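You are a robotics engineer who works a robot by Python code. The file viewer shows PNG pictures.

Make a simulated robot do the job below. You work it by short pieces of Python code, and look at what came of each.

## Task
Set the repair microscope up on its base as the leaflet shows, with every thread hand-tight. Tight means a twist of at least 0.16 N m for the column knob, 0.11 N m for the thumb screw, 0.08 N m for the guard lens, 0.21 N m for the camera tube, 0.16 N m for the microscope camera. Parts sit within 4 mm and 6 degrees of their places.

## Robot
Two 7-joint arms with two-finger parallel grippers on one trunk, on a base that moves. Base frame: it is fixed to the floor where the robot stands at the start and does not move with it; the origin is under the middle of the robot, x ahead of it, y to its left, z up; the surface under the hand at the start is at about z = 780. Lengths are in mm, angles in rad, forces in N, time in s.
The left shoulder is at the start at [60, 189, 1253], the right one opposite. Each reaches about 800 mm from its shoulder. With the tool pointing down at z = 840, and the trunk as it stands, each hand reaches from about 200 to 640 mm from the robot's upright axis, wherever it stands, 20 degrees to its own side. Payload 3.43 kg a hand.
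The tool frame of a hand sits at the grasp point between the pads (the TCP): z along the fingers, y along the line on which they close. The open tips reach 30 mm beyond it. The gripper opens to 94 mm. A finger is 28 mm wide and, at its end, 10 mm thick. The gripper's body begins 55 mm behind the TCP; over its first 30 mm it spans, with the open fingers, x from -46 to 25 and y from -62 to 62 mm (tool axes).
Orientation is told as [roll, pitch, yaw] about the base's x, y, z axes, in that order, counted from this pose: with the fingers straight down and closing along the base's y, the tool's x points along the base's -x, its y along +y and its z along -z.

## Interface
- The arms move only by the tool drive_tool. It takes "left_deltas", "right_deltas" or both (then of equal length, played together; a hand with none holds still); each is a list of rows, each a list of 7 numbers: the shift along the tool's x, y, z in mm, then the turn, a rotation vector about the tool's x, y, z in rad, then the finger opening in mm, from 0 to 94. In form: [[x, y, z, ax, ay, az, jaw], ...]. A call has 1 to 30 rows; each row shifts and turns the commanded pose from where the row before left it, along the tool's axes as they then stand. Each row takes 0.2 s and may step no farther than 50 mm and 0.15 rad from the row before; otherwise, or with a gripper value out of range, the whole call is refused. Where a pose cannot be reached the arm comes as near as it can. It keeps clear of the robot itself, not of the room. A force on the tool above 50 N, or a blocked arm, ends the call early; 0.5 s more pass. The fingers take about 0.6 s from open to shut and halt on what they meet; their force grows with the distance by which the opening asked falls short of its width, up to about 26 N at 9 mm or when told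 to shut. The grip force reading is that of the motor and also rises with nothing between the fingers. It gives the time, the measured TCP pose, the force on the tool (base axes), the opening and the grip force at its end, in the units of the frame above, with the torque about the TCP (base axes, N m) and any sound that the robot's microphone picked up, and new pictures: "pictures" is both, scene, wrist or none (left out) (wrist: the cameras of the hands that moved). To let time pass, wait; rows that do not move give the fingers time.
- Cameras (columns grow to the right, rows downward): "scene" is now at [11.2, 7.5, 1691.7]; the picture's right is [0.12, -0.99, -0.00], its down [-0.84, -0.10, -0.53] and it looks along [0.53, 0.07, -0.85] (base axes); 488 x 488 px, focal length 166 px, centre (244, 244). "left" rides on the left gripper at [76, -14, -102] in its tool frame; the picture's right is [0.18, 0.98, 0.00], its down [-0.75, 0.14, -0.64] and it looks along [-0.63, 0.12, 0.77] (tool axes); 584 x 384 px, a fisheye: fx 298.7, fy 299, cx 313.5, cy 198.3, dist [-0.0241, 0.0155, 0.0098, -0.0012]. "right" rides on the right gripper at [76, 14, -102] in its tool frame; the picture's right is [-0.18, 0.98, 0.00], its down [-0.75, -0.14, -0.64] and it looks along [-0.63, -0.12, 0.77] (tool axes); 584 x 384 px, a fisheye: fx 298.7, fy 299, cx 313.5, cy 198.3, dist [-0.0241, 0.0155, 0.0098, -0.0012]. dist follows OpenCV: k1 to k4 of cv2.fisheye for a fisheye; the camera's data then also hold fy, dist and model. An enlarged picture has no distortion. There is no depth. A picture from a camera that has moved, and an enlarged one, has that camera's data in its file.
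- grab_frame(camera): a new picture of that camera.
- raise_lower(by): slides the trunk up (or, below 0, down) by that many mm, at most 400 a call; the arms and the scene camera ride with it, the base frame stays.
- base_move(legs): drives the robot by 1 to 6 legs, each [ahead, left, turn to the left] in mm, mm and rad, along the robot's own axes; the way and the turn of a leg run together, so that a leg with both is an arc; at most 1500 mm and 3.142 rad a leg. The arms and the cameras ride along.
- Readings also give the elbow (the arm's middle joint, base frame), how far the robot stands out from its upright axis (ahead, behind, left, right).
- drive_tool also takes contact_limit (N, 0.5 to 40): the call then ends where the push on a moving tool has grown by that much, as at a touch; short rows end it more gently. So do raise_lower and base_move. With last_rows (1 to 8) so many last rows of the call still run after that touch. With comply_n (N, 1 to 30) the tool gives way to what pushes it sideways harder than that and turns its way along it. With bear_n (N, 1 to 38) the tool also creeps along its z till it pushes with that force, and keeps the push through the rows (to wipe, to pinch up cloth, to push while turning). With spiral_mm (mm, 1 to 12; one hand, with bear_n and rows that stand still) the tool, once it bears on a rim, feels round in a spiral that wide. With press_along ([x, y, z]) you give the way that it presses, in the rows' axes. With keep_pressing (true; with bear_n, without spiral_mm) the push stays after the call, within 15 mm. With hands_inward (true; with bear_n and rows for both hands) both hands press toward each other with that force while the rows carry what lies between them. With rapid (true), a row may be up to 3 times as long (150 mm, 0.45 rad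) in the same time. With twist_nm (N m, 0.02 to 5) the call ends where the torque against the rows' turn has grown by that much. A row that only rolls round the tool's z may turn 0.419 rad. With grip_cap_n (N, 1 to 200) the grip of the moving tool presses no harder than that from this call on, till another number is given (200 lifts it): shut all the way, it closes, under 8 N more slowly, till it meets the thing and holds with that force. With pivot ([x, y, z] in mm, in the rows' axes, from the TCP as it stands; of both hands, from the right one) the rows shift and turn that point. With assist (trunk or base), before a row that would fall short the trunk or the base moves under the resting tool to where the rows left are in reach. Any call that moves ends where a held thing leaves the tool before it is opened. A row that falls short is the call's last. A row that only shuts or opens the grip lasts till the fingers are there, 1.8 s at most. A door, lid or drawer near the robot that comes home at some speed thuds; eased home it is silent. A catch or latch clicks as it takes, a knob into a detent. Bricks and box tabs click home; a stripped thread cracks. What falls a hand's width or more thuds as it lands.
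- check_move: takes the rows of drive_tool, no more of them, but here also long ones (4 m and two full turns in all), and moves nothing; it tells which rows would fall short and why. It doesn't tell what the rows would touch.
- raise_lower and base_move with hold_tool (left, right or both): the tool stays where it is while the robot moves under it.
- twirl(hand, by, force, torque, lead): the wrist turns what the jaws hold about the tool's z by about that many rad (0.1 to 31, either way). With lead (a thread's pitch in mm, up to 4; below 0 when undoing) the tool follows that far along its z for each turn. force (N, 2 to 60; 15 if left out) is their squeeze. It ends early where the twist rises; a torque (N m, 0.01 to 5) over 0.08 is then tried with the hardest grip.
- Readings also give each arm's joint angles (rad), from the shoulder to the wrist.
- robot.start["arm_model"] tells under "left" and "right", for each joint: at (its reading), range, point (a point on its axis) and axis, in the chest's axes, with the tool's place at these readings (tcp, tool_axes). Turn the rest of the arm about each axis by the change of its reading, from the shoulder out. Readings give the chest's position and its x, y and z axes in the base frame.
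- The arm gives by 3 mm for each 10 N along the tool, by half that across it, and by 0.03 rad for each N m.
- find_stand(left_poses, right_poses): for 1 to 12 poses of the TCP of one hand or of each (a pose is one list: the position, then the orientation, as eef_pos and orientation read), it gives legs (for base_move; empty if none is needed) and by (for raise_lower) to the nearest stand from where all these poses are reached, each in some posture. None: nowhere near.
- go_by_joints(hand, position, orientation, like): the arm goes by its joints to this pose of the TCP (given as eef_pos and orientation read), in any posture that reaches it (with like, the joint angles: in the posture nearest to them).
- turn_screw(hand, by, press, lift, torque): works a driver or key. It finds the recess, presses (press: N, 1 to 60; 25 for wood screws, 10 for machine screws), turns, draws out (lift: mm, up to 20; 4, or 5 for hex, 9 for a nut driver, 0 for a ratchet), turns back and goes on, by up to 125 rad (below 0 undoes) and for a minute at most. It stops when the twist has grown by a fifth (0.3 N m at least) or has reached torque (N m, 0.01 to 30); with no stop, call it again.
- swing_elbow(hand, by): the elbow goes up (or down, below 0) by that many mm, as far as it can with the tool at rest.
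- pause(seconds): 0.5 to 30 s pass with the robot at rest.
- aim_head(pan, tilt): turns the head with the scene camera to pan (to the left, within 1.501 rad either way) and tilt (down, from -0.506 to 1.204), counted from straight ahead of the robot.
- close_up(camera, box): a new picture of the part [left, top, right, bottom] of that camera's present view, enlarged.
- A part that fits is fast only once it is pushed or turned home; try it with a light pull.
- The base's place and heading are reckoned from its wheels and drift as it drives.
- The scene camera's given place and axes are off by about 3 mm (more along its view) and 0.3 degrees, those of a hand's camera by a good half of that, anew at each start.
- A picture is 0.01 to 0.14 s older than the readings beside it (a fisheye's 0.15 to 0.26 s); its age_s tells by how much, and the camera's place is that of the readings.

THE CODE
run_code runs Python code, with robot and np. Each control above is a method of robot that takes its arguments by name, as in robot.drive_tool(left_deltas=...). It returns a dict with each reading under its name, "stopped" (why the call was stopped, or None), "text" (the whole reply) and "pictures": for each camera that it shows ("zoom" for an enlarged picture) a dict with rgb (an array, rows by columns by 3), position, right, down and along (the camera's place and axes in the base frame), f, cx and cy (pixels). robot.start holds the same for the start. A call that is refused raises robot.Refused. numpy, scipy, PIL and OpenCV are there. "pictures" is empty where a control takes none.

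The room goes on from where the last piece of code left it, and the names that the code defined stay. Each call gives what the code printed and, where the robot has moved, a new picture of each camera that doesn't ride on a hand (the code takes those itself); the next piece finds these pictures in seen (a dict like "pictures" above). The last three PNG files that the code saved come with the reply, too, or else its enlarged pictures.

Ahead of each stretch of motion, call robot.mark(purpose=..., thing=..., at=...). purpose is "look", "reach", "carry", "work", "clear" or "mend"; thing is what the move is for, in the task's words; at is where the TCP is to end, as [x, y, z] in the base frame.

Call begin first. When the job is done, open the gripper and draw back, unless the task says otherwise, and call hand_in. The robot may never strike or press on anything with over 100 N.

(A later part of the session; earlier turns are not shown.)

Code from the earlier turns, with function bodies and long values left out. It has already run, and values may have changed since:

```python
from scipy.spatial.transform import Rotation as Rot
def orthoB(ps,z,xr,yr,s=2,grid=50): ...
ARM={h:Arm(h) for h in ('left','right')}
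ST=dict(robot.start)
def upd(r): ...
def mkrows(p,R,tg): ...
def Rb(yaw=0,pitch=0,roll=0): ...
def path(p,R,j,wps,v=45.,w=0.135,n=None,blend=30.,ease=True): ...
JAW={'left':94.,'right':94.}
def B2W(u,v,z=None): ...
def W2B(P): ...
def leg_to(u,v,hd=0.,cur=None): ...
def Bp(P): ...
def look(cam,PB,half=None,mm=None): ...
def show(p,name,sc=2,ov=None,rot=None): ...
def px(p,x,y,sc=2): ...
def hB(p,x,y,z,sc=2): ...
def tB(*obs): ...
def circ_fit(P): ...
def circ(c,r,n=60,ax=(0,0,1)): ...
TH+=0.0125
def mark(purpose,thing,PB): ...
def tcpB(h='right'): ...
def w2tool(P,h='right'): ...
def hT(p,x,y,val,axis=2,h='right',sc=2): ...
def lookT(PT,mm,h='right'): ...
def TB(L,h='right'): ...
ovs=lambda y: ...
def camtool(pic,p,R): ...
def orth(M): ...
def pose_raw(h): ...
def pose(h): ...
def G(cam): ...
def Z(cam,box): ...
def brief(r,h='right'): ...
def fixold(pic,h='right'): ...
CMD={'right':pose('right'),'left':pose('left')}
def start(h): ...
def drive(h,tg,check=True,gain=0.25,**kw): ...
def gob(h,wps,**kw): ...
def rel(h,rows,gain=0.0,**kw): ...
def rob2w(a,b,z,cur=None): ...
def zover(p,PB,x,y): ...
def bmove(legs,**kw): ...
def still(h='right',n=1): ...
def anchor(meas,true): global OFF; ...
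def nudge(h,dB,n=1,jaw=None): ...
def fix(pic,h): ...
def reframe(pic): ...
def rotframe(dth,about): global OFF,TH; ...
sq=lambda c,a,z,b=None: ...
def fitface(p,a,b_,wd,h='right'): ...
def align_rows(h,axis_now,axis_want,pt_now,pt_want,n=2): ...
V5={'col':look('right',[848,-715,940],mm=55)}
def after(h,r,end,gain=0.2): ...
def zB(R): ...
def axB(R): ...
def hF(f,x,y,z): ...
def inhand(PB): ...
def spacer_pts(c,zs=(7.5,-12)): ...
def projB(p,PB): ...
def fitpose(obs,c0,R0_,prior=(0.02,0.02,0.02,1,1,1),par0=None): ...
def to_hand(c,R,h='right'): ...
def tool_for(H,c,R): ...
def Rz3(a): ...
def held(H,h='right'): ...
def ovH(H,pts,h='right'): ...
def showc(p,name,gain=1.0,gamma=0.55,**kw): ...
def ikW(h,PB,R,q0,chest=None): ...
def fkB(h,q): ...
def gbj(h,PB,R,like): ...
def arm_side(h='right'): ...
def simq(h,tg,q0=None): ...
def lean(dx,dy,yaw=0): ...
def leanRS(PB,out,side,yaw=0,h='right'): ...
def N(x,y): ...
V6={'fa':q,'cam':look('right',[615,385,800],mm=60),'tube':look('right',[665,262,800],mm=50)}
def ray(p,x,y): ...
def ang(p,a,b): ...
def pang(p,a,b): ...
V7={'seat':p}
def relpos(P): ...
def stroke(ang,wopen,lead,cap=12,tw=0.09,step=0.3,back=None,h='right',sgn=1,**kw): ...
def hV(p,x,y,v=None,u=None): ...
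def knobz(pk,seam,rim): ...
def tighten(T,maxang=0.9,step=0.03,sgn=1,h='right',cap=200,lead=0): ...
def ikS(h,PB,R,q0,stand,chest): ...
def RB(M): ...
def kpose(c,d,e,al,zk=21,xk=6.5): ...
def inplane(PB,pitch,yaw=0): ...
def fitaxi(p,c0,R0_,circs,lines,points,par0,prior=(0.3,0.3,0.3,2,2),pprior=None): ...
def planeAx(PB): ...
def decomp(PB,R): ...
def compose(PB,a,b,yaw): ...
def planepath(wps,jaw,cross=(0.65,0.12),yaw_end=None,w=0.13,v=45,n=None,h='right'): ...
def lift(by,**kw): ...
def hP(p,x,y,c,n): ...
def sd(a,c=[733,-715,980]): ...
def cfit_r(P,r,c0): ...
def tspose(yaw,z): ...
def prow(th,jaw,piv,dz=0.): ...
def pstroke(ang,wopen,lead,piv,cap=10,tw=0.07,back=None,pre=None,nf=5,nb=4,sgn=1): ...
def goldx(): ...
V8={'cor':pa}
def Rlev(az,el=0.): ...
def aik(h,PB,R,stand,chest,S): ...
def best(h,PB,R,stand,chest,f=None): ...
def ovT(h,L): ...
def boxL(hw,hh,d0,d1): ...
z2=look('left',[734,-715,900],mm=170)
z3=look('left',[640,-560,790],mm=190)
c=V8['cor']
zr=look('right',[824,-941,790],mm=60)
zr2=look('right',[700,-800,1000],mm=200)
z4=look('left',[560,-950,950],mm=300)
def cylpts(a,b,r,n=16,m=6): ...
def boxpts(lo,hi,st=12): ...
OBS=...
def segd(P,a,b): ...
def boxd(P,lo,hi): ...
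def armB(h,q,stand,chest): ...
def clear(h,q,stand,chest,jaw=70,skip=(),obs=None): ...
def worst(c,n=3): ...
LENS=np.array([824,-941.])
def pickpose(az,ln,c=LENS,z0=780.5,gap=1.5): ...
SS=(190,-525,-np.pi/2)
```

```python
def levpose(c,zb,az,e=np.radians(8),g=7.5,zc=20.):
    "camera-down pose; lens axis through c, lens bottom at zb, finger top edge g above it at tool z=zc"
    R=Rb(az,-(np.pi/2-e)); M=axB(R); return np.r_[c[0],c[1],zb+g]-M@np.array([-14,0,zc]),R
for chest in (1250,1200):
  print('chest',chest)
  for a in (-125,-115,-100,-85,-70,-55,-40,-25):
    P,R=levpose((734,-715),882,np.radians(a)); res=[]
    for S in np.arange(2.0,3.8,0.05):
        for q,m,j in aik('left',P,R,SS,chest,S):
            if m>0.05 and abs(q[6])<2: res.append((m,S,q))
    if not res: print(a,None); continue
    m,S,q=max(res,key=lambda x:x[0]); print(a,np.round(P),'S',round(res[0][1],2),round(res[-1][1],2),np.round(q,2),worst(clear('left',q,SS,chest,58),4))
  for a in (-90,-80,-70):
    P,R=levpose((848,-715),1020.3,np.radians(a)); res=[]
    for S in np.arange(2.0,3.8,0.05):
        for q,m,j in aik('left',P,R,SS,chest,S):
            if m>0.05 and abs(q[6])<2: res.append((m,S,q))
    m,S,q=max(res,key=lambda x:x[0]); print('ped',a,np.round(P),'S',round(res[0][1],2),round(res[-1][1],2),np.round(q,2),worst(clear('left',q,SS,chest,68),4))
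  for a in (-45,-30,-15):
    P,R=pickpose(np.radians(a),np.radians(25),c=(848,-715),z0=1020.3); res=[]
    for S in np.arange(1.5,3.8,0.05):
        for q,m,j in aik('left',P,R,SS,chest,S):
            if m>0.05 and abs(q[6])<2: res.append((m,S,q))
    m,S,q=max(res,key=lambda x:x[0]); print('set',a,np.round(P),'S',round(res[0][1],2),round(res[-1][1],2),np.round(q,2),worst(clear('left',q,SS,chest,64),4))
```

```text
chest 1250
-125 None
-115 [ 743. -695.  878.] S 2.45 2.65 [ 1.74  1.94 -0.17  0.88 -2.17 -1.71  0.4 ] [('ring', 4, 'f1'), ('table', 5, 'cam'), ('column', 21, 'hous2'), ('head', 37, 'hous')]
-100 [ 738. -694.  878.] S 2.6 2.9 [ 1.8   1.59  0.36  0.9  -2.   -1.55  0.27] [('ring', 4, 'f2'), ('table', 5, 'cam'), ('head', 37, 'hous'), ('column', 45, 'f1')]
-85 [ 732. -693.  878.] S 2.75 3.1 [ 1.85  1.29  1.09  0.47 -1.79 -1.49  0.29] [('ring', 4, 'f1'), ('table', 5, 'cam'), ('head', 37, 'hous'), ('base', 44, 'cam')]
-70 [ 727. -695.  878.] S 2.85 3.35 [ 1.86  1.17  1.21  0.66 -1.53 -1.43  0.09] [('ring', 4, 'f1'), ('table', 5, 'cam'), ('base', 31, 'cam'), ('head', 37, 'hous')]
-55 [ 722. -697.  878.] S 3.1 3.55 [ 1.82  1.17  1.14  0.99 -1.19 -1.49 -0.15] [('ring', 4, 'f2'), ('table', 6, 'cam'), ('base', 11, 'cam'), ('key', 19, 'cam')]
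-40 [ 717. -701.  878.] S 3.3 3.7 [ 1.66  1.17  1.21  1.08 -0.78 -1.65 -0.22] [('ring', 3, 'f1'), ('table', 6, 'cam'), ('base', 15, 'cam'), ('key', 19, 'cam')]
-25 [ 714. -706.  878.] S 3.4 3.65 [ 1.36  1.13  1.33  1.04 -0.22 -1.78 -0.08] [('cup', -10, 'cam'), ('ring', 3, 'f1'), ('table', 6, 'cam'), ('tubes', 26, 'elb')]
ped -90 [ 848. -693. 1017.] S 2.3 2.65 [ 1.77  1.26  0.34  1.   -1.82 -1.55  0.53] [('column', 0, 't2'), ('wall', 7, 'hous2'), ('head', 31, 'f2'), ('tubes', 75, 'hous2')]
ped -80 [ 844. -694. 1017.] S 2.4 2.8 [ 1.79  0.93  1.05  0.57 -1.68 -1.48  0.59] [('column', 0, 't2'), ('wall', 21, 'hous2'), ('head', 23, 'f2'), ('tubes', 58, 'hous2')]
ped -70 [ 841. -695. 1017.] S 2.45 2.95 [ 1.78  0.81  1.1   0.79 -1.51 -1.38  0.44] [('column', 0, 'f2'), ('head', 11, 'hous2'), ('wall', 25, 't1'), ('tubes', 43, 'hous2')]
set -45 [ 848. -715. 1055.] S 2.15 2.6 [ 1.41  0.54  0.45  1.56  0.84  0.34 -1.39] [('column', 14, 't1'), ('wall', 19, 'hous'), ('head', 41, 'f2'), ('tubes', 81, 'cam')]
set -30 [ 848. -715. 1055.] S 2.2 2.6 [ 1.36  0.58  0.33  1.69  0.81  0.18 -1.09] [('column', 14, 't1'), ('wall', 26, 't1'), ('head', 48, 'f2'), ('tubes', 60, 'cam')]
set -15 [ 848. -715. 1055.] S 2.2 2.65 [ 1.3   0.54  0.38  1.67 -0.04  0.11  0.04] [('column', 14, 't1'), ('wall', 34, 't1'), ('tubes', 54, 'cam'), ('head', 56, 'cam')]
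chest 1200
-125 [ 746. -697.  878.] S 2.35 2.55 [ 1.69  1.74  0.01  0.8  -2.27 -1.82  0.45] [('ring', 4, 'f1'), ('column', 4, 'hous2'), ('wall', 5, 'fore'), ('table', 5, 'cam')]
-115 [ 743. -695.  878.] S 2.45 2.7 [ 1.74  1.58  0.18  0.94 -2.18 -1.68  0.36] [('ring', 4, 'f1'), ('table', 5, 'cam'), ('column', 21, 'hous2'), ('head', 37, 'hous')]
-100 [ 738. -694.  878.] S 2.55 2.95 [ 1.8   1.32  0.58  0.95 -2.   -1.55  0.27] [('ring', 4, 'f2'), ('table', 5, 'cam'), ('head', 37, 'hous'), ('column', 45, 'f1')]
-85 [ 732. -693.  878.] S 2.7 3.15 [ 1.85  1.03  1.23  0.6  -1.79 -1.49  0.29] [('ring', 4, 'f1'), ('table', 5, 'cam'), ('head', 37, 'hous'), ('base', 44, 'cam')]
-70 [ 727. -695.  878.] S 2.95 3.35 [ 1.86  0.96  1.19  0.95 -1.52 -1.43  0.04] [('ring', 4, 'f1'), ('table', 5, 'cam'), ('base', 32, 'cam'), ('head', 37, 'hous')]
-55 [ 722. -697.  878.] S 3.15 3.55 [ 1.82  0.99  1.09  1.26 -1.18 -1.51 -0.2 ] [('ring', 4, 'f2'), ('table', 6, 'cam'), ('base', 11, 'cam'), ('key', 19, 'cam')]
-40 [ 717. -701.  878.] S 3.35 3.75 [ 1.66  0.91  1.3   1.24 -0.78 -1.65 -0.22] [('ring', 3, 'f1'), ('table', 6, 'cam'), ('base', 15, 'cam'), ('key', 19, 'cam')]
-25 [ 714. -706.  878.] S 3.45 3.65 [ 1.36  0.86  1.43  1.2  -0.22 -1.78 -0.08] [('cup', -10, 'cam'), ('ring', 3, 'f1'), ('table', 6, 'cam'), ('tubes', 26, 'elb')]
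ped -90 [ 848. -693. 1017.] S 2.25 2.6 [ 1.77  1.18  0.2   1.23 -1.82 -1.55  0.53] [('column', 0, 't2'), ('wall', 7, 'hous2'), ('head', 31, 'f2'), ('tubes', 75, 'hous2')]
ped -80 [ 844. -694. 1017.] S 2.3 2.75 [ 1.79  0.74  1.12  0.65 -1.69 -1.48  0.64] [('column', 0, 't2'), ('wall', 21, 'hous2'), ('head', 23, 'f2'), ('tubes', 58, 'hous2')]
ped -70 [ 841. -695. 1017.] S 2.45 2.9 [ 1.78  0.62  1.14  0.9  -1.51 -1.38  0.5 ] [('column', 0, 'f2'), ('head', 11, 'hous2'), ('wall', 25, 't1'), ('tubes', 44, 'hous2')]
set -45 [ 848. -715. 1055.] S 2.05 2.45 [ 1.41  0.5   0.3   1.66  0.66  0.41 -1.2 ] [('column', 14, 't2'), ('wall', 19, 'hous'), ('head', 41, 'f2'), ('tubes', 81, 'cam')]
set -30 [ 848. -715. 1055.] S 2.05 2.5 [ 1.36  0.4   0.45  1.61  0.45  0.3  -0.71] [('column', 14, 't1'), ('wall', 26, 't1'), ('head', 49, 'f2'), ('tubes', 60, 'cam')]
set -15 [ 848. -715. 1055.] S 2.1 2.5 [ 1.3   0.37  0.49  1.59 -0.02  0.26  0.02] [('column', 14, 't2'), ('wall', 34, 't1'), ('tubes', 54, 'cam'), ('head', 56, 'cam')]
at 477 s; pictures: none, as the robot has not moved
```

```python
for h,st,chest in (('right',(454,-155,0),1315),('right',(300,-155,0),1200),('right',(260,-155,0),1100),('right',(300,-155,0),1100),('left',(150,-525,-np.pi/2),1150),('left',(120,-525,-np.pi/2),1100)):
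  print(h,st,'chest',chest)
  for a in (-115,-100,-85,-70,-55,-40,-32):
    P,R=levpose((734,-715),882,np.radians(a)); res=[]
    for S in np.arange(2.0,3.8,0.05):
        for q,m,j in aik(h,P,R,st,chest,S):
            if m>0.05 and abs(q[6])<2: res.append((m,S,q))
    if not res: print(a,None); continue
    m,S,q=max(res,key=lambda x:x[0]); print(' ',a,'S',round(res[0][1],2),round(res[-1][1],2),np.round(q,2),worst(clear(h,q,st,chest,58),4)[2:])
```

```text
right (454, -155, 0) chest 1315
  -115 S 2.7 3.0 [ 0.49  1.74  0.53  0.63  1.55 -1.42 -0.25] [('column', 21, 'hous2'), ('base', 26, 'cam')]
  -100 S 2.85 3.2 [ 0.53  1.58  0.84  0.63  1.23 -1.4  -0.09] [('head', 37, 'hous'), ('base', 42, 'cam')]
  -85 S 3.0 3.4 [ 0.64  1.48  1.09  0.58  0.84 -1.44  0.  ] [('head', 37, 'hous'), ('base', 48, 'cam')]
  -70 S 3.05 3.5 [ 0.85  1.46  1.16  0.64  0.37 -1.53  0.04] [('head', 37, 'hous'), ('base', 44, 'cam')]
  -55 S 3.1 3.55 [ 1.13  1.44  1.21  0.6  -0.17 -1.54 -0.02] [('base', 29, 'cam'), ('head', 37, 'hous')]
  -40 S 3.05 3.45 [ 1.37  1.47  1.12  0.62 -0.67 -1.48 -0.04] [('base', 10, 'cam'), ('key', 17, 'cam')]
  -32 S 3.0 3.4 [ 1.46  1.5   1.03  0.62 -0.9  -1.43 -0.01] [('base', 10, 'cam'), ('key', 15, 'cam')]
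right (300, -155, 0) chest 1200
  -115 S 2.3 2.45 [ 0.35  1.73  0.16  0.56  1.73 -1.52 -0.69] [('column', 21, 'hous2'), ('base', 26, 'cam')]
  -100 S 2.5 2.8 [ 0.35  1.4   0.56  0.74  1.47 -1.37 -0.45] [('head', 37, 'hous'), ('base', 42, 'cam')]
  -85 S 2.6 3.0 [ 0.4   1.18  0.88  0.79  1.14 -1.3  -0.27] [('head', 37, 'hous'), ('base', 47, 'cam')]
  -70 S 2.7 3.2 [ 0.5   1.08  0.99  0.93  0.74 -1.32 -0.1 ] [('head', 37, 'hous'), ('base', 43, 'cam')]
  -55 S 2.85 3.3 [ 0.66  1.04  1.02  1.04  0.3  -1.39 -0.01] [('base', 29, 'cam'), ('head', 37, 'hous')]
  -40 S 2.9 3.3 [ 0.85  1.02  1.07  1.01 -0.15 -1.39  0.01] [('base', 10, 'cam'), ('key', 17, 'cam')]
  -32 S 2.85 3.3 [ 0.95  1.06  0.98  1.06 -0.39 -1.39  0.02] [('base', 10, 'cam'), ('key', 15, 'cam')]
right (260, -155, 0) chest 1100
  -115 S 2.15 2.35 [ 0.32  1.52  0.06  0.77  1.75 -1.55 -0.79] [('column', 21, 'hous2'), ('base', 26, 'cam')]
  -100 S 2.3 2.65 [ 0.32  1.08  0.74  0.68  1.54 -1.37 -0.65] [('head', 37, 'hous'), ('base', 42, 'cam')]
  -85 S 2.4 2.85 [ 0.36  0.89  0.88  0.93  1.22 -1.26 -0.42] [('head', 37, 'hous'), ('base', 47, 'cam')]
  -70 S 2.6 3.05 [ 0.45  0.83  0.82  1.25  0.81 -1.26 -0.18] [('head', 37, 'hous'), ('base', 43, 'cam')]
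  -55 S 2.75 3.15 [ 0.59  0.77  0.87  1.36  0.39 -1.3  -0.05] [('base', 29, 'cam'), ('head', 37, 'hous')]
  -40 S 2.75 3.2 [ 0.76  0.71  0.97  1.32 -0.06 -1.29  0.01] [('base', 10, 'cam'), ('key', 17, 'cam')]
  -32 S 2.75 3.15 [ 0.85  0.75  0.91  1.35 -0.3  -1.29  0.04] [('base', 10, 'cam'), ('key', 15, 'cam')]
right (300, -155, 0) chest 1100
  -115 S 2.25 2.55 [ 0.35  1.36  0.13  1.06  1.72 -1.51 -0.59] [('column', 21, 'hous2'), ('base', 26, 'cam')]
  -100 S 2.4 2.8 [ 0.35  0.91  0.94  0.75  1.49 -1.36 -0.55] [('head', 37, 'hous'), ('base', 42, 'cam')]
  -85 S 2.55 3.0 [ 0.4   0.83  0.86  1.17  1.14 -1.3  -0.27] [('head', 37, 'hous'), ('base', 47, 'cam')]
  -70 S 2.75 3.15 [ 0.5   0.75  0.91  1.35  0.74 -1.32 -0.1 ] [('head', 37, 'hous'), ('base', 43, 'cam')]
  -55 S 2.85 3.25 [ 0.66  0.72  0.92  1.47  0.3  -1.39 -0.01] [('base', 29, 'cam'), ('head', 37, 'hous')]
  -40 S 2.85 3.3 [ 0.85  0.69  0.96  1.45 -0.15 -1.39  0.01] [('base', 10, 'cam'), ('key', 17, 'cam')]
  -32 S 2.85 3.25 [ 0.95  0.66  1.02  1.36 -0.4  -1.34  0.04] [('base', 10, 'cam'), ('key', 15, 'cam')]
left (150, -525, -1.5707963267948966) chest 1150
  -115 S 2.3 2.55 [ 1.72  1.54  0.08  0.92 -2.15 -1.76  0.49] [('column', 21, 'hous2'), ('head', 37, 'hous')]
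  -100 S 2.45 2.8 [ 1.78  1.48 -0.03  1.35 -1.98 -1.56  0.32] [('head', 37, 'hous'), ('column', 45, 'f1')]
  -85 S 2.55 3.0 [ 1.82  0.92  1.13  0.7  -1.78 -1.5   0.39] [('head', 37, 'hous'), ('base', 44, 'cam')]
  -70 S 2.8 3.2 [ 1.83  0.79  1.21  0.95 -1.51 -1.41  0.19] [('base', 32, 'cam'), ('head', 37, 'hous')]
  -55 S 3.0 3.45 [ 1.78  0.79  1.11  1.3  -1.16 -1.45 -0.06] [('base', 12, 'cam'), ('key', 19, 'cam')]
  -40 S 3.2 3.6 [ 1.65  0.75  1.18  1.42 -0.76 -1.58 -0.15] [('base', 15, 'cam'), ('key', 19, 'cam')]
  -32 S 3.25 3.7 [ 1.53  0.73  1.23  1.44 -0.51 -1.66 -0.13] [('cup', 7, 'cam'), ('base', 25, 'cam')]
left (120, -525, -1.5707963267948966) chest 1100
  -115 S 2.2 2.4 [ 1.72  1.46  0.11  0.82 -2.11 -1.84  0.63] [('column', 21, 'hous2'), ('head', 37, 'hous')]
  -100 S 2.3 2.65 [ 1.77  1.29  0.16  1.2  -1.97 -1.62  0.46] [('head', 37, 'hous'), ('column', 44, 'f1')]
  -85 S 2.4 2.85 [ 1.8   0.79  1.17  0.64 -1.77 -1.52  0.54] [('head', 37, 'hous'), ('base', 44, 'cam')]
  -70 S 2.65 3.1 [ 1.81  0.67  1.12  1.06 -1.5  -1.4   0.29] [('base', 32, 'cam'), ('head', 37, 'hous')]
  -55 S 2.85 3.3 [ 1.76  0.6   1.12  1.32 -1.16 -1.39  0.08] [('base', 12, 'cam'), ('key', 19, 'cam')]
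  -40 S 3.05 3.45 [ 1.64  0.62  1.05  1.58 -0.76 -1.51 -0.08] [('base', 15, 'cam'), ('key', 19, 'cam')]
  -32 S 3.1 3.55 [ 1.53  0.59  1.1   1.61 -0.52 -1.57 -0.08] [('cup', 7, 'cam'), ('base', 25, 'cam')]
at 477 s; pictures: none, as the robot has not moved
```

```python
def RP(x,y,z): 
    P,hd=relpos([x,y,0]); return np.array([P[0],P[1],z])
def simc(h,tg,stand=None,chest=None,jaw=94,pr=True,skip=(),every=1):
    x,y,hh=ST['robot x, y, heading']; b=W2B([x,y]); stand=(b[0],b[1],hh-TH); chest=ST['chest position'][2]
    Q=simq(h,tg)
    for i,(q,t) in enumerate(zip(Q,tg)):
        if i%every==0 or i==len(tg)-1: print(i,np.round(W2B(t[0])),np.round(q[:7],2),np.round(q[7:],1),worst(clear(h,q[:7],stand,chest,t[2],skip),2))
    return Q
def mk(h,wps,**kw): return path(CMD[h][0],CMD[h][1],JAW[h],[(Bp(P),R,j) for P,R,j in wps],**kw)
for h in ('left','right'): CMD[h]=pose(h)
print(JAW)
tl=mk('left',[(RP(20,520,1165),Rb(np.radians(35),-0.3,-0.45),80),(RP(246,545,1170),Rb(np.radians(55),-0.5),68)])
Q=simc('left',tl)
tr=mk('right',[(RP(215,-440,1090),Rb(-0.45,-0.15),68)],n=len(tl))
Q=simc('right',tr)
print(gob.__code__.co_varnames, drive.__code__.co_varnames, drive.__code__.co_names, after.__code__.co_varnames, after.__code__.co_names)
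print(np.round(mkrows(*CMD['left'],tl),2))
```

```text
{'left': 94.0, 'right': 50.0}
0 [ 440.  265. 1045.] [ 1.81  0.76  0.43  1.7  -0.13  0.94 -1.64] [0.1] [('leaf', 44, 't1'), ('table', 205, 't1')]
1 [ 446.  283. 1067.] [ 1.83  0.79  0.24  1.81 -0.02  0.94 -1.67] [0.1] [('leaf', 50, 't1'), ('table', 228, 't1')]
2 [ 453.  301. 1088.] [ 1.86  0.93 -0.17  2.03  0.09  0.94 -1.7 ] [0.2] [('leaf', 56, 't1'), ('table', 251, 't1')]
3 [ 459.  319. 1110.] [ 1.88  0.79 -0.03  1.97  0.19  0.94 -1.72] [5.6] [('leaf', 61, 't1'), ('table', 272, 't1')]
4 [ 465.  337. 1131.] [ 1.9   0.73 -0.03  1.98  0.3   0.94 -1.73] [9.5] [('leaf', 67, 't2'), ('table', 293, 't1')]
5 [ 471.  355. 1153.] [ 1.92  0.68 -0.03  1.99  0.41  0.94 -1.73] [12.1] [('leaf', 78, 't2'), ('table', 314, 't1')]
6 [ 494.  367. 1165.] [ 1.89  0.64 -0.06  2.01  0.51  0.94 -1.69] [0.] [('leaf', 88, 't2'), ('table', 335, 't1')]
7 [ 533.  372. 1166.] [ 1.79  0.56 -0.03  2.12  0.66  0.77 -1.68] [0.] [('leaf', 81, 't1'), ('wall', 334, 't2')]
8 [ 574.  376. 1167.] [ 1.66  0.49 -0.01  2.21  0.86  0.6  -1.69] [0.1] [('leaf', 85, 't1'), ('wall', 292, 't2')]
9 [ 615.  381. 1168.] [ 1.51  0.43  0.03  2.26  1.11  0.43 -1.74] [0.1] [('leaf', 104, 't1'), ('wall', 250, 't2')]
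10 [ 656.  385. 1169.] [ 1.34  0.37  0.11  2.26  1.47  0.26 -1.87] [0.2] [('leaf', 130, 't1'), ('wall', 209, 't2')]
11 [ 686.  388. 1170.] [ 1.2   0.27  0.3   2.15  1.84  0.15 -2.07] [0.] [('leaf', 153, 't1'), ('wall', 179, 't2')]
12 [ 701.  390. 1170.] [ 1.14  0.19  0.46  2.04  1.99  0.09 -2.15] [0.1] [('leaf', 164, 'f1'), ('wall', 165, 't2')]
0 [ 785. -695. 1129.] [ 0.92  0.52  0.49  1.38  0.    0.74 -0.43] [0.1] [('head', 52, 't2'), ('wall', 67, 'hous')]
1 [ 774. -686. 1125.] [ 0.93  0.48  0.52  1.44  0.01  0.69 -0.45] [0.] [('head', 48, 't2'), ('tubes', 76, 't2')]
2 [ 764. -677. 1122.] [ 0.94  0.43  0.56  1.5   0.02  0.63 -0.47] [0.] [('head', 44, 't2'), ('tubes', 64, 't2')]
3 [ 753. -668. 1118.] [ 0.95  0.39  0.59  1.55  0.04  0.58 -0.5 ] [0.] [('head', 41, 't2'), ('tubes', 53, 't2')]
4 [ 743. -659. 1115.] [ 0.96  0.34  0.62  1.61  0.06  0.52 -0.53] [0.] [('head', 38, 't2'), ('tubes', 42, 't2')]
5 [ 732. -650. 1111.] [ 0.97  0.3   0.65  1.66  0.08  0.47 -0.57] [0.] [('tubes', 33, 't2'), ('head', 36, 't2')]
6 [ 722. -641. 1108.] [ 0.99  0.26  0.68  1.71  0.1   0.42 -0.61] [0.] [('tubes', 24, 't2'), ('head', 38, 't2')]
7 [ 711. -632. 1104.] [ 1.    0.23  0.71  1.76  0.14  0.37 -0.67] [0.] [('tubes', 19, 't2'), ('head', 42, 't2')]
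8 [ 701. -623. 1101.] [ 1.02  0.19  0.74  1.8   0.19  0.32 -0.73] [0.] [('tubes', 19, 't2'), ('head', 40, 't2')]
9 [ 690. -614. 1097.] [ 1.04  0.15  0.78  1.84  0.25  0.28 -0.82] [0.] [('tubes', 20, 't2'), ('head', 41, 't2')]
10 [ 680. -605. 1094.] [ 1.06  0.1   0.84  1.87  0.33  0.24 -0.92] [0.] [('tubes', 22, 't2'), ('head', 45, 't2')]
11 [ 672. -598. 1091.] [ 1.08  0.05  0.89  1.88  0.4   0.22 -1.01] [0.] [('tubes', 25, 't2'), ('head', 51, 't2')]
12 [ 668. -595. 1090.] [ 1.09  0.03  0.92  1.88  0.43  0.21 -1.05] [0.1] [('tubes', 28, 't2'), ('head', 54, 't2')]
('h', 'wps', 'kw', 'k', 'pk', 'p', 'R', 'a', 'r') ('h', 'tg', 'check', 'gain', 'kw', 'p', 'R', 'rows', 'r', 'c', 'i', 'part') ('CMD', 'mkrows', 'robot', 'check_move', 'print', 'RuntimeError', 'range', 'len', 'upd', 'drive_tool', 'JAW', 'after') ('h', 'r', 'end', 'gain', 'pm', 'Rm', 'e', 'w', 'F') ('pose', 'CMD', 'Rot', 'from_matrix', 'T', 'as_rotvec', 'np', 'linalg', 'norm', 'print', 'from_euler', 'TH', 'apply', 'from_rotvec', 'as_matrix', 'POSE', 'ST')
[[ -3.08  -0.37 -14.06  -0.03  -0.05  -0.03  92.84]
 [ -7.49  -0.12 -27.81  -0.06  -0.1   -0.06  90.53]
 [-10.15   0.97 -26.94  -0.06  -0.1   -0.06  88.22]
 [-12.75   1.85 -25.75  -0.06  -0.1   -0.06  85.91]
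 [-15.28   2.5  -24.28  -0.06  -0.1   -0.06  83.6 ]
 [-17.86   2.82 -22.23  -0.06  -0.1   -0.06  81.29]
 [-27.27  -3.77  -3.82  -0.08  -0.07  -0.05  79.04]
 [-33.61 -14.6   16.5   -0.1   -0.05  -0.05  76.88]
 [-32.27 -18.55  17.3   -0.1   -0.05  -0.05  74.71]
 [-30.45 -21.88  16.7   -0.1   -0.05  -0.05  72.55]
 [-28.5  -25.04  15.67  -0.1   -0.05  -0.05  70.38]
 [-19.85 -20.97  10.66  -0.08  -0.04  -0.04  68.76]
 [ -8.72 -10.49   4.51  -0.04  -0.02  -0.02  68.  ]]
at 477 s; pictures: none, as the robot has not moved
```

```python
def rvlean(az,ln,yaw):
    "vertical tool at bench yaw, leaned by ln toward bench azimuth az"
    return lean(ln*np.cos(az),ln*np.sin(az),yaw)
tl=mk('left',[(RP(40,560,1145),rvlean(np.radians(90),0.12,np.radians(35)),80),(RP(262,560,1160),Rb(np.radians(55),-0.2),68)],blend=50)
Q=simc('left',tl)
tr=mk('right',[(RP(270,-470,1125),Rb(-0.5,-0.03),60),(RP(215,-450,1090),Rb(-0.5,-0.0),68)],n=len(tl))
Q=simc('right',tr)
```

```text
0 [ 441.  265. 1041.] [ 1.79  0.67  0.61  1.6  -0.15  0.94 -1.61] [0.2] [('leaf', 43, 't1'), ('table', 202, 't1')]
1 [ 448.  283. 1054.] [ 1.78  0.59  0.6   1.63 -0.1   0.89 -1.57] [0.] [('leaf', 47, 't1'), ('table', 218, 't1')]
2 [ 455.  301. 1068.] [ 1.77  0.52  0.6   1.66 -0.05  0.83 -1.53] [0.] [('leaf', 52, 't1'), ('table', 235, 't1')]
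3 [ 462.  319. 1081.] [ 1.76  0.46  0.59  1.68 -0.01  0.78 -1.48] [0.] [('leaf', 48, 't2'), ('table', 253, 't1')]
4 [ 469.  338. 1095.] [ 1.74  0.39  0.59  1.71  0.03  0.72 -1.42] [0.] [('leaf', 42, 't2'), ('table', 271, 't1')]
5 [ 476.  356. 1108.] [ 1.72  0.33  0.59  1.73  0.05  0.65 -1.35] [0.] [('leaf', 36, 't2'), ('table', 289, 't1')]
6 [ 483.  374. 1122.] [ 1.69  0.28  0.59  1.75  0.06  0.58 -1.26] [0.] [('leaf', 37, 't2'), ('table', 307, 't1')]
7 [ 491.  391. 1135.] [ 1.66  0.24  0.59  1.77  0.05  0.5  -1.14] [0.] [('leaf', 43, 't2'), ('table', 322, 't2')]
8 [ 512.  402. 1144.] [ 1.59  0.2   0.59  1.79  0.01  0.44 -0.97] [0.] [('leaf', 48, 't2'), ('table', 328, 't2')]
9 [ 547.  405. 1149.] [ 1.5   0.2   0.58  1.78  0.04  0.45 -0.84] [0.] [('leaf', 60, 't2'), ('wall', 303, 'hous')]
10 [ 588.  405. 1151.] [ 1.39  0.21  0.57  1.77  0.05  0.45 -0.68] [0.] [('leaf', 90, 't2'), ('wall', 262, 'hous')]
11 [ 630.  405. 1154.] [ 1.29  0.22  0.56  1.75  0.06  0.46 -0.52] [0.] [('leaf', 116, 't1'), ('wall', 222, 'hous')]
12 [ 671.  405. 1157.] [ 1.19  0.25  0.55  1.71  0.06  0.46 -0.35] [0.] [('leaf', 139, 't1'), ('wall', 182, 'hous')]
13 [ 702.  405. 1159.] [ 1.12  0.28  0.53  1.67  0.06  0.47 -0.23] [0.] [('wall', 152, 'hous'), ('leaf', 161, 't1')]
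14 [ 717.  405. 1160.] [ 1.09  0.29  0.52  1.66  0.05  0.47 -0.17] [0.] [('wall', 138, 'hous'), ('leaf', 172, 't1')]
0 [ 786. -695. 1130.] [ 0.92  0.53  0.48  1.37  0.    0.75 -0.42] [0.] [('head', 53, 't2'), ('wall', 66, 'hous')]
1 [ 778. -686. 1129.] [ 0.92  0.48  0.51  1.43  0.    0.72 -0.42] [0.] [('head', 52, 't2'), ('wall', 74, 'hous')]
2 [ 769. -677. 1129.] [ 0.92  0.44  0.53  1.48  0.01  0.68 -0.43] [0.2] [('head', 52, 't2'), ('tubes', 72, 't2')]
3 [ 761. -668. 1128.] [ 0.93  0.4   0.56  1.53  0.01  0.65 -0.43] [0.2] [('head', 51, 't2'), ('tubes', 65, 't2')]
4 [ 753. -658. 1127.] [ 0.93  0.36  0.58  1.57  0.01  0.61 -0.44] [0.2] [('head', 51, 't2'), ('tubes', 58, 't2')]
5 [ 745. -649. 1127.] [ 0.93  0.32  0.6   1.62  0.01  0.58 -0.45] [0.1] [('head', 51, 't2'), ('tubes', 51, 't2')]
6 [ 736. -640. 1126.] [ 0.94  0.28  0.62  1.67  0.02  0.55 -0.45] [0.1] [('tubes', 46, 't2'), ('head', 52, 't2')]
7 [ 728. -633. 1123.] [ 0.94  0.25  0.64  1.71  0.02  0.52 -0.47] [0.1] [('tubes', 42, 't2'), ('head', 54, 't2')]
8 [ 718. -626. 1120.] [ 0.95  0.23  0.66  1.74  0.02  0.49 -0.48] [0.2] [('tubes', 38, 't2'), ('head', 57, 't2')]
9 [ 709. -621. 1115.] [ 0.97  0.21  0.68  1.77  0.02  0.46 -0.49] [0.2] [('tubes', 34, 't2'), ('head', 55, 't2')]
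10 [ 699. -616. 1110.] [ 0.98  0.2   0.69  1.8   0.02  0.44 -0.5 ] [0.] [('tubes', 29, 't2'), ('head', 50, 't2')]
11 [ 689. -613. 1103.] [ 1.    0.2   0.71  1.82  0.01  0.41 -0.51] [0.] [('tubes', 23, 't2'), ('head', 47, 't2')]
12 [ 679. -609. 1097.] [ 1.02  0.19  0.73  1.83  0.01  0.38 -0.53] [0.] [('tubes', 20, 't2'), ('head', 48, 't2')]
13 [ 672. -606. 1092.] [ 1.04  0.19  0.74  1.85  0.    0.36 -0.54] [0.2] [('tubes', 20, 't2'), ('head', 50, 't2')]
14 [ 668. -605. 1090.] [ 1.04  0.19  0.75  1.85 -0.    0.35 -0.54] [0.] [('tubes', 21, 't2'), ('head', 52, 't2')]
at 477 s; pictures: none, as the robot has not moved
```

```python
def both(tl,tr,**kw):
    rl=mkrows(*CMD['left'],tl); rr=mkrows(*CMD['right'],tr)
    c=robot.check_move(left_deltas=rl,right_deltas=rr); print(c['text'][:300])
    r=upd(robot.drive_tool(left_deltas=rl,right_deltas=rr,**kw))
    for h,t in (('left',tl),('right',tr)):
        JAW[h]=t[-1][2]; after(h,r,(t[-1][0],t[-1][1]),0.25); brief(r,h)
    return r
tr=mk('right',[(RP(215,-440,1122),Rb(-0.5,0.0),68)],n=len(tl))
Q=simc('right',tr,every=4)
mark('reach','guard lens',[824,-941,815])
both(tl,tr)
l1=leg_to(215,-156,0)
x,y=B2W(215,-156); l2=leg_to(172,-180,-np.pi/2,cur=(x,y,TH))
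print(l1,l2)
r=bmove([l1,l2])
s=G('scene'); show(s,'a.png'); V9={'s1':s}
```

```text
0 [ 786. -696. 1130.] [ 0.92  0.53  0.48  1.37  0.    0.76 -0.42] [0.] [('head', 53, 't2'), ('wall', 66, 'hous')]
4 [ 750. -665. 1128.] [ 0.94  0.38  0.57  1.55 -0.    0.64 -0.44] [0.2] [('head', 51, 't2'), ('tubes', 56, 't2')]
8 [ 714. -634. 1125.] [ 0.97  0.25  0.64  1.72 -0.    0.54 -0.47] [0.1] [('tubes', 37, 't2'), ('head', 59, 't2')]
12 [ 678. -603. 1123.] [ 1.01  0.12  0.7   1.88 -0.    0.45 -0.51] [0.2] [('tubes', 42, 't2'), ('head', 71, 't2')]
14 [ 668. -595. 1122.] [ 1.03  0.09  0.71  1.92 -0.    0.42 -0.52] [0.] [('tubes', 48, 't2'), ('head', 78, 't2')]
every row is in reach
t=480.8 left B=[ 717.66  406.12 1160.1 ] eul=[ -0.29 -11.46  55.15] F=[ 0.22 -0.83  0.8 ] T=[-0.02 -0.02 -0.01] w=67.5 g=0.1 q=[ 1.09  0.29  0.52  1.65  0.07  0.48 -0.19] chest=1315.1 stopped=None
    stops so far : 1
t=480.8 right B=[ 667.74 -592.75 1119.9 ] eul=[ -0.06   0.23 -28.45] F=[ 0.06 -0.67  0.5 ] T=[ 0.03 -0.01 -0.02] w=68.5 g=0.1 q=[ 1.03  0.09  0.71  1.93  0.    0.42 -0.53] chest=1315.1 stopped=None
    stops so far : 1
[-238.8626104932964, -1.52967898846546, 0.0015064204696265127] [-14.922565104551541, -52.62167694762906, -1.5707963267948966]
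t 486.3 stopped None robot at [ 170.8  -178.76] heading -91.76
at 486 s; pictures: scene, a.png
```

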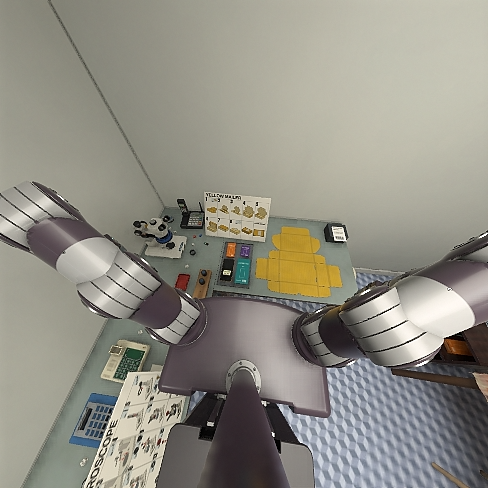

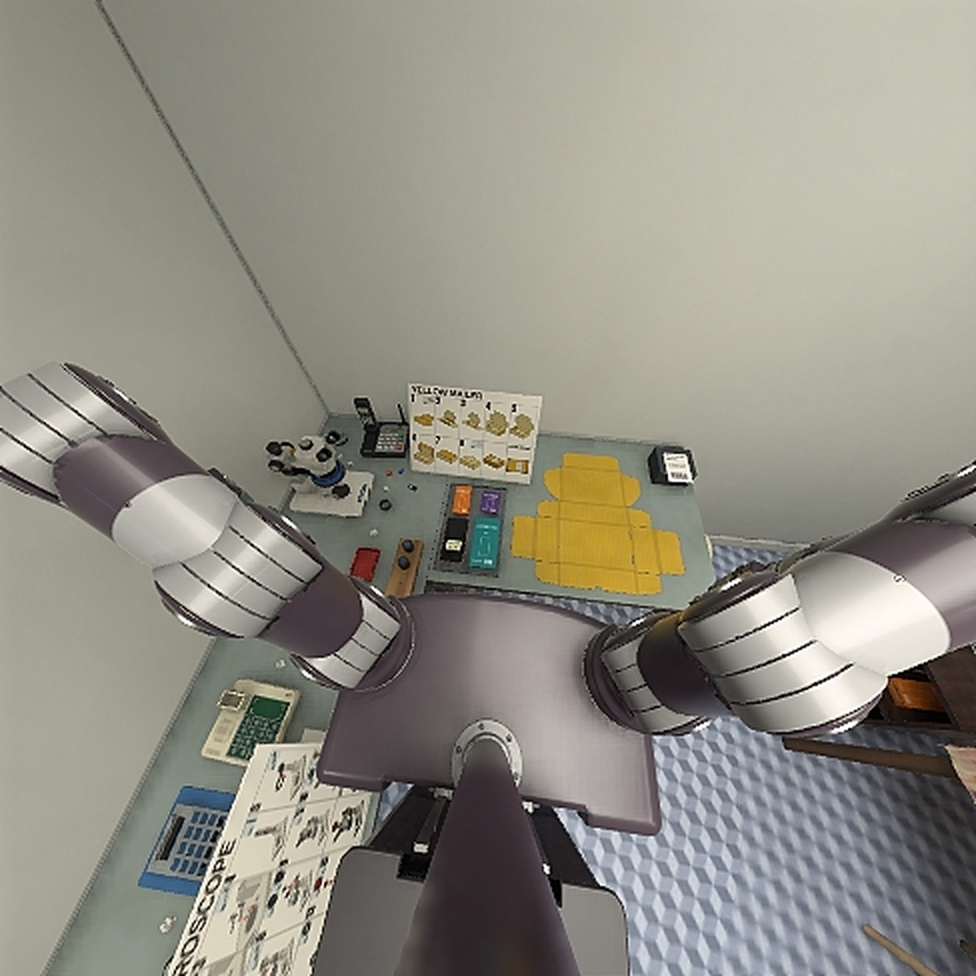

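```python
zs=look('scene',[330,-600,780],mm=420); 
ov=[[[389,-200,780.5],[389,-461,780.5],[-100,-461,780.5]],[[643,-632,798],[643,-798,798],[885,-798,798],[885,-632,798],[643,-632,798]],[[456,-490,845]],[[456,-549,845]],[[576,-689,799]]]
show(zs,'a.png',ov=ov); V9['zs']=zs
show(G('left'),'b.png',ov=ov); show(G('right'),'c.png',ov=ov)
```

```text
at 486 s; pictures: a.png, b.png, c.png
```

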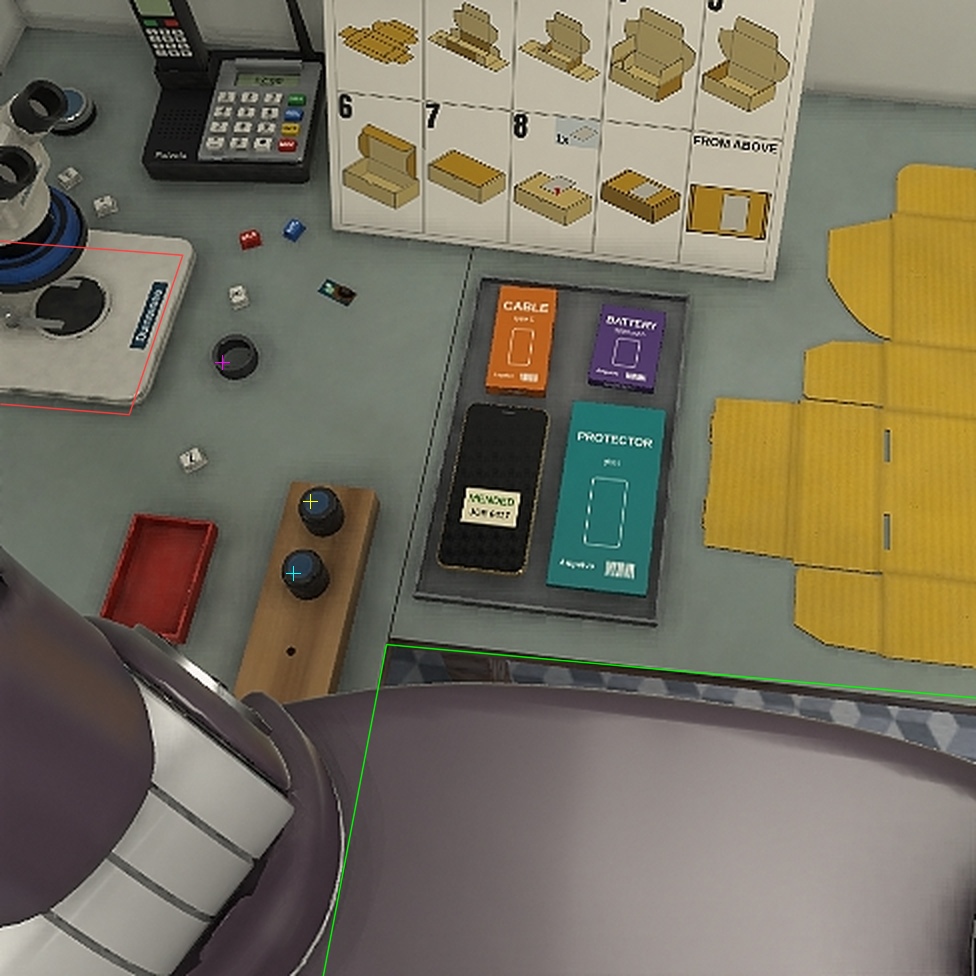

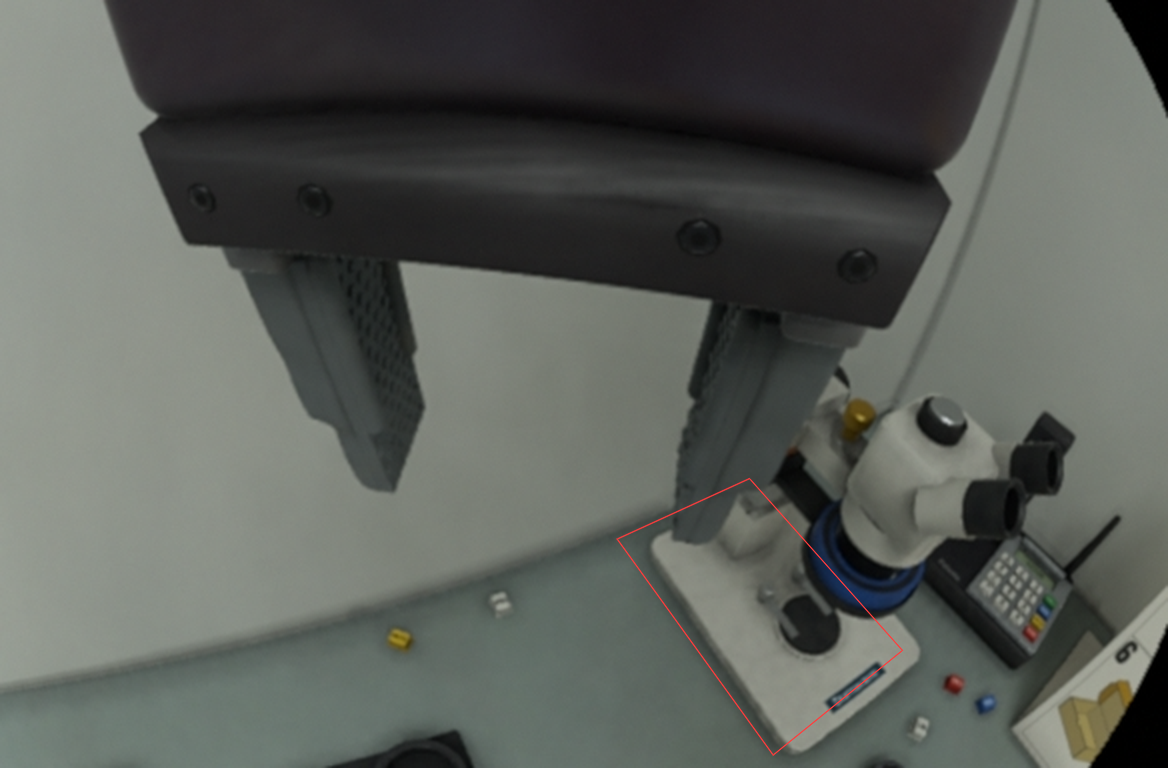

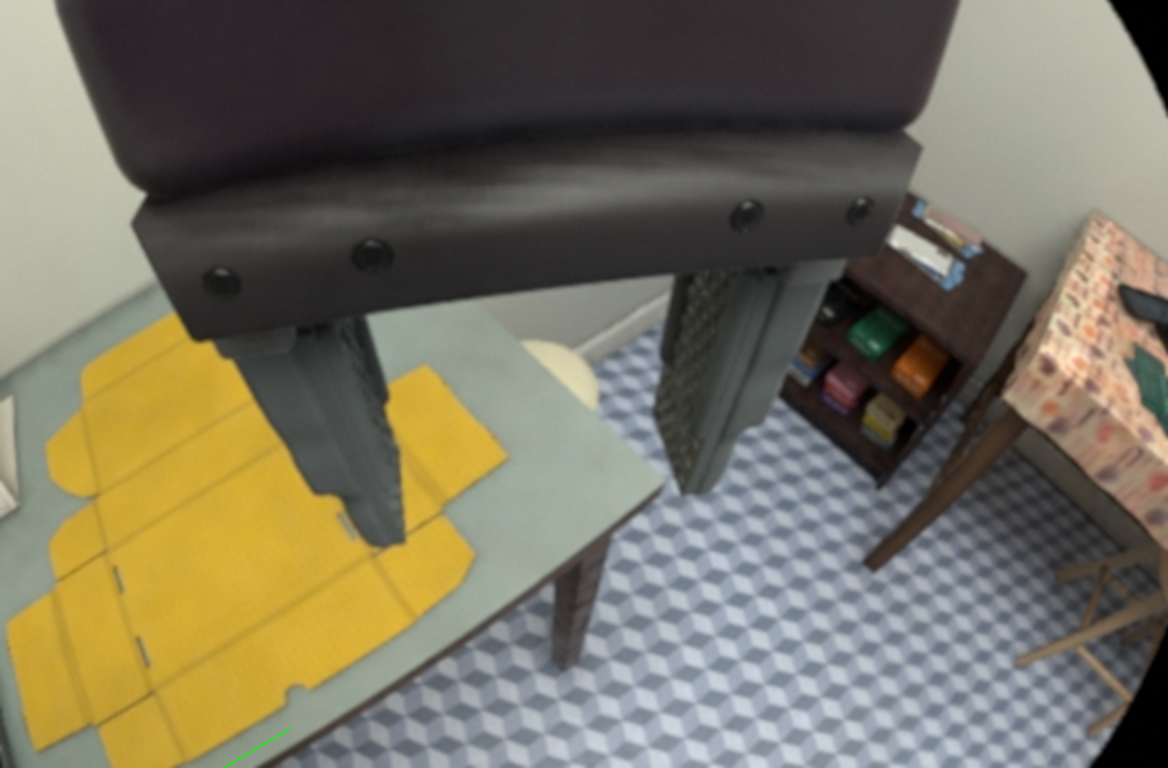

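```python
zl=look('scene',[330,-470,760],mm=130); show(zl,'a.png',sc=2); V9['zl']=zl
zr=Z('right',[200,0,420,200]); show(zr,'b.png'); V9['zr']=zr
zb=look('scene',[640,-760,790],mm=230); show(zb,'c.png'); V9['zb']=zb
print(W2B(zl['position']),W2B(zr['position']))
```

```text
[ 180.97 -191.03 1754.2 ] [-223.59 -319.52 1223.74]
at 486 s; pictures: a.png, b.png, c.png
```

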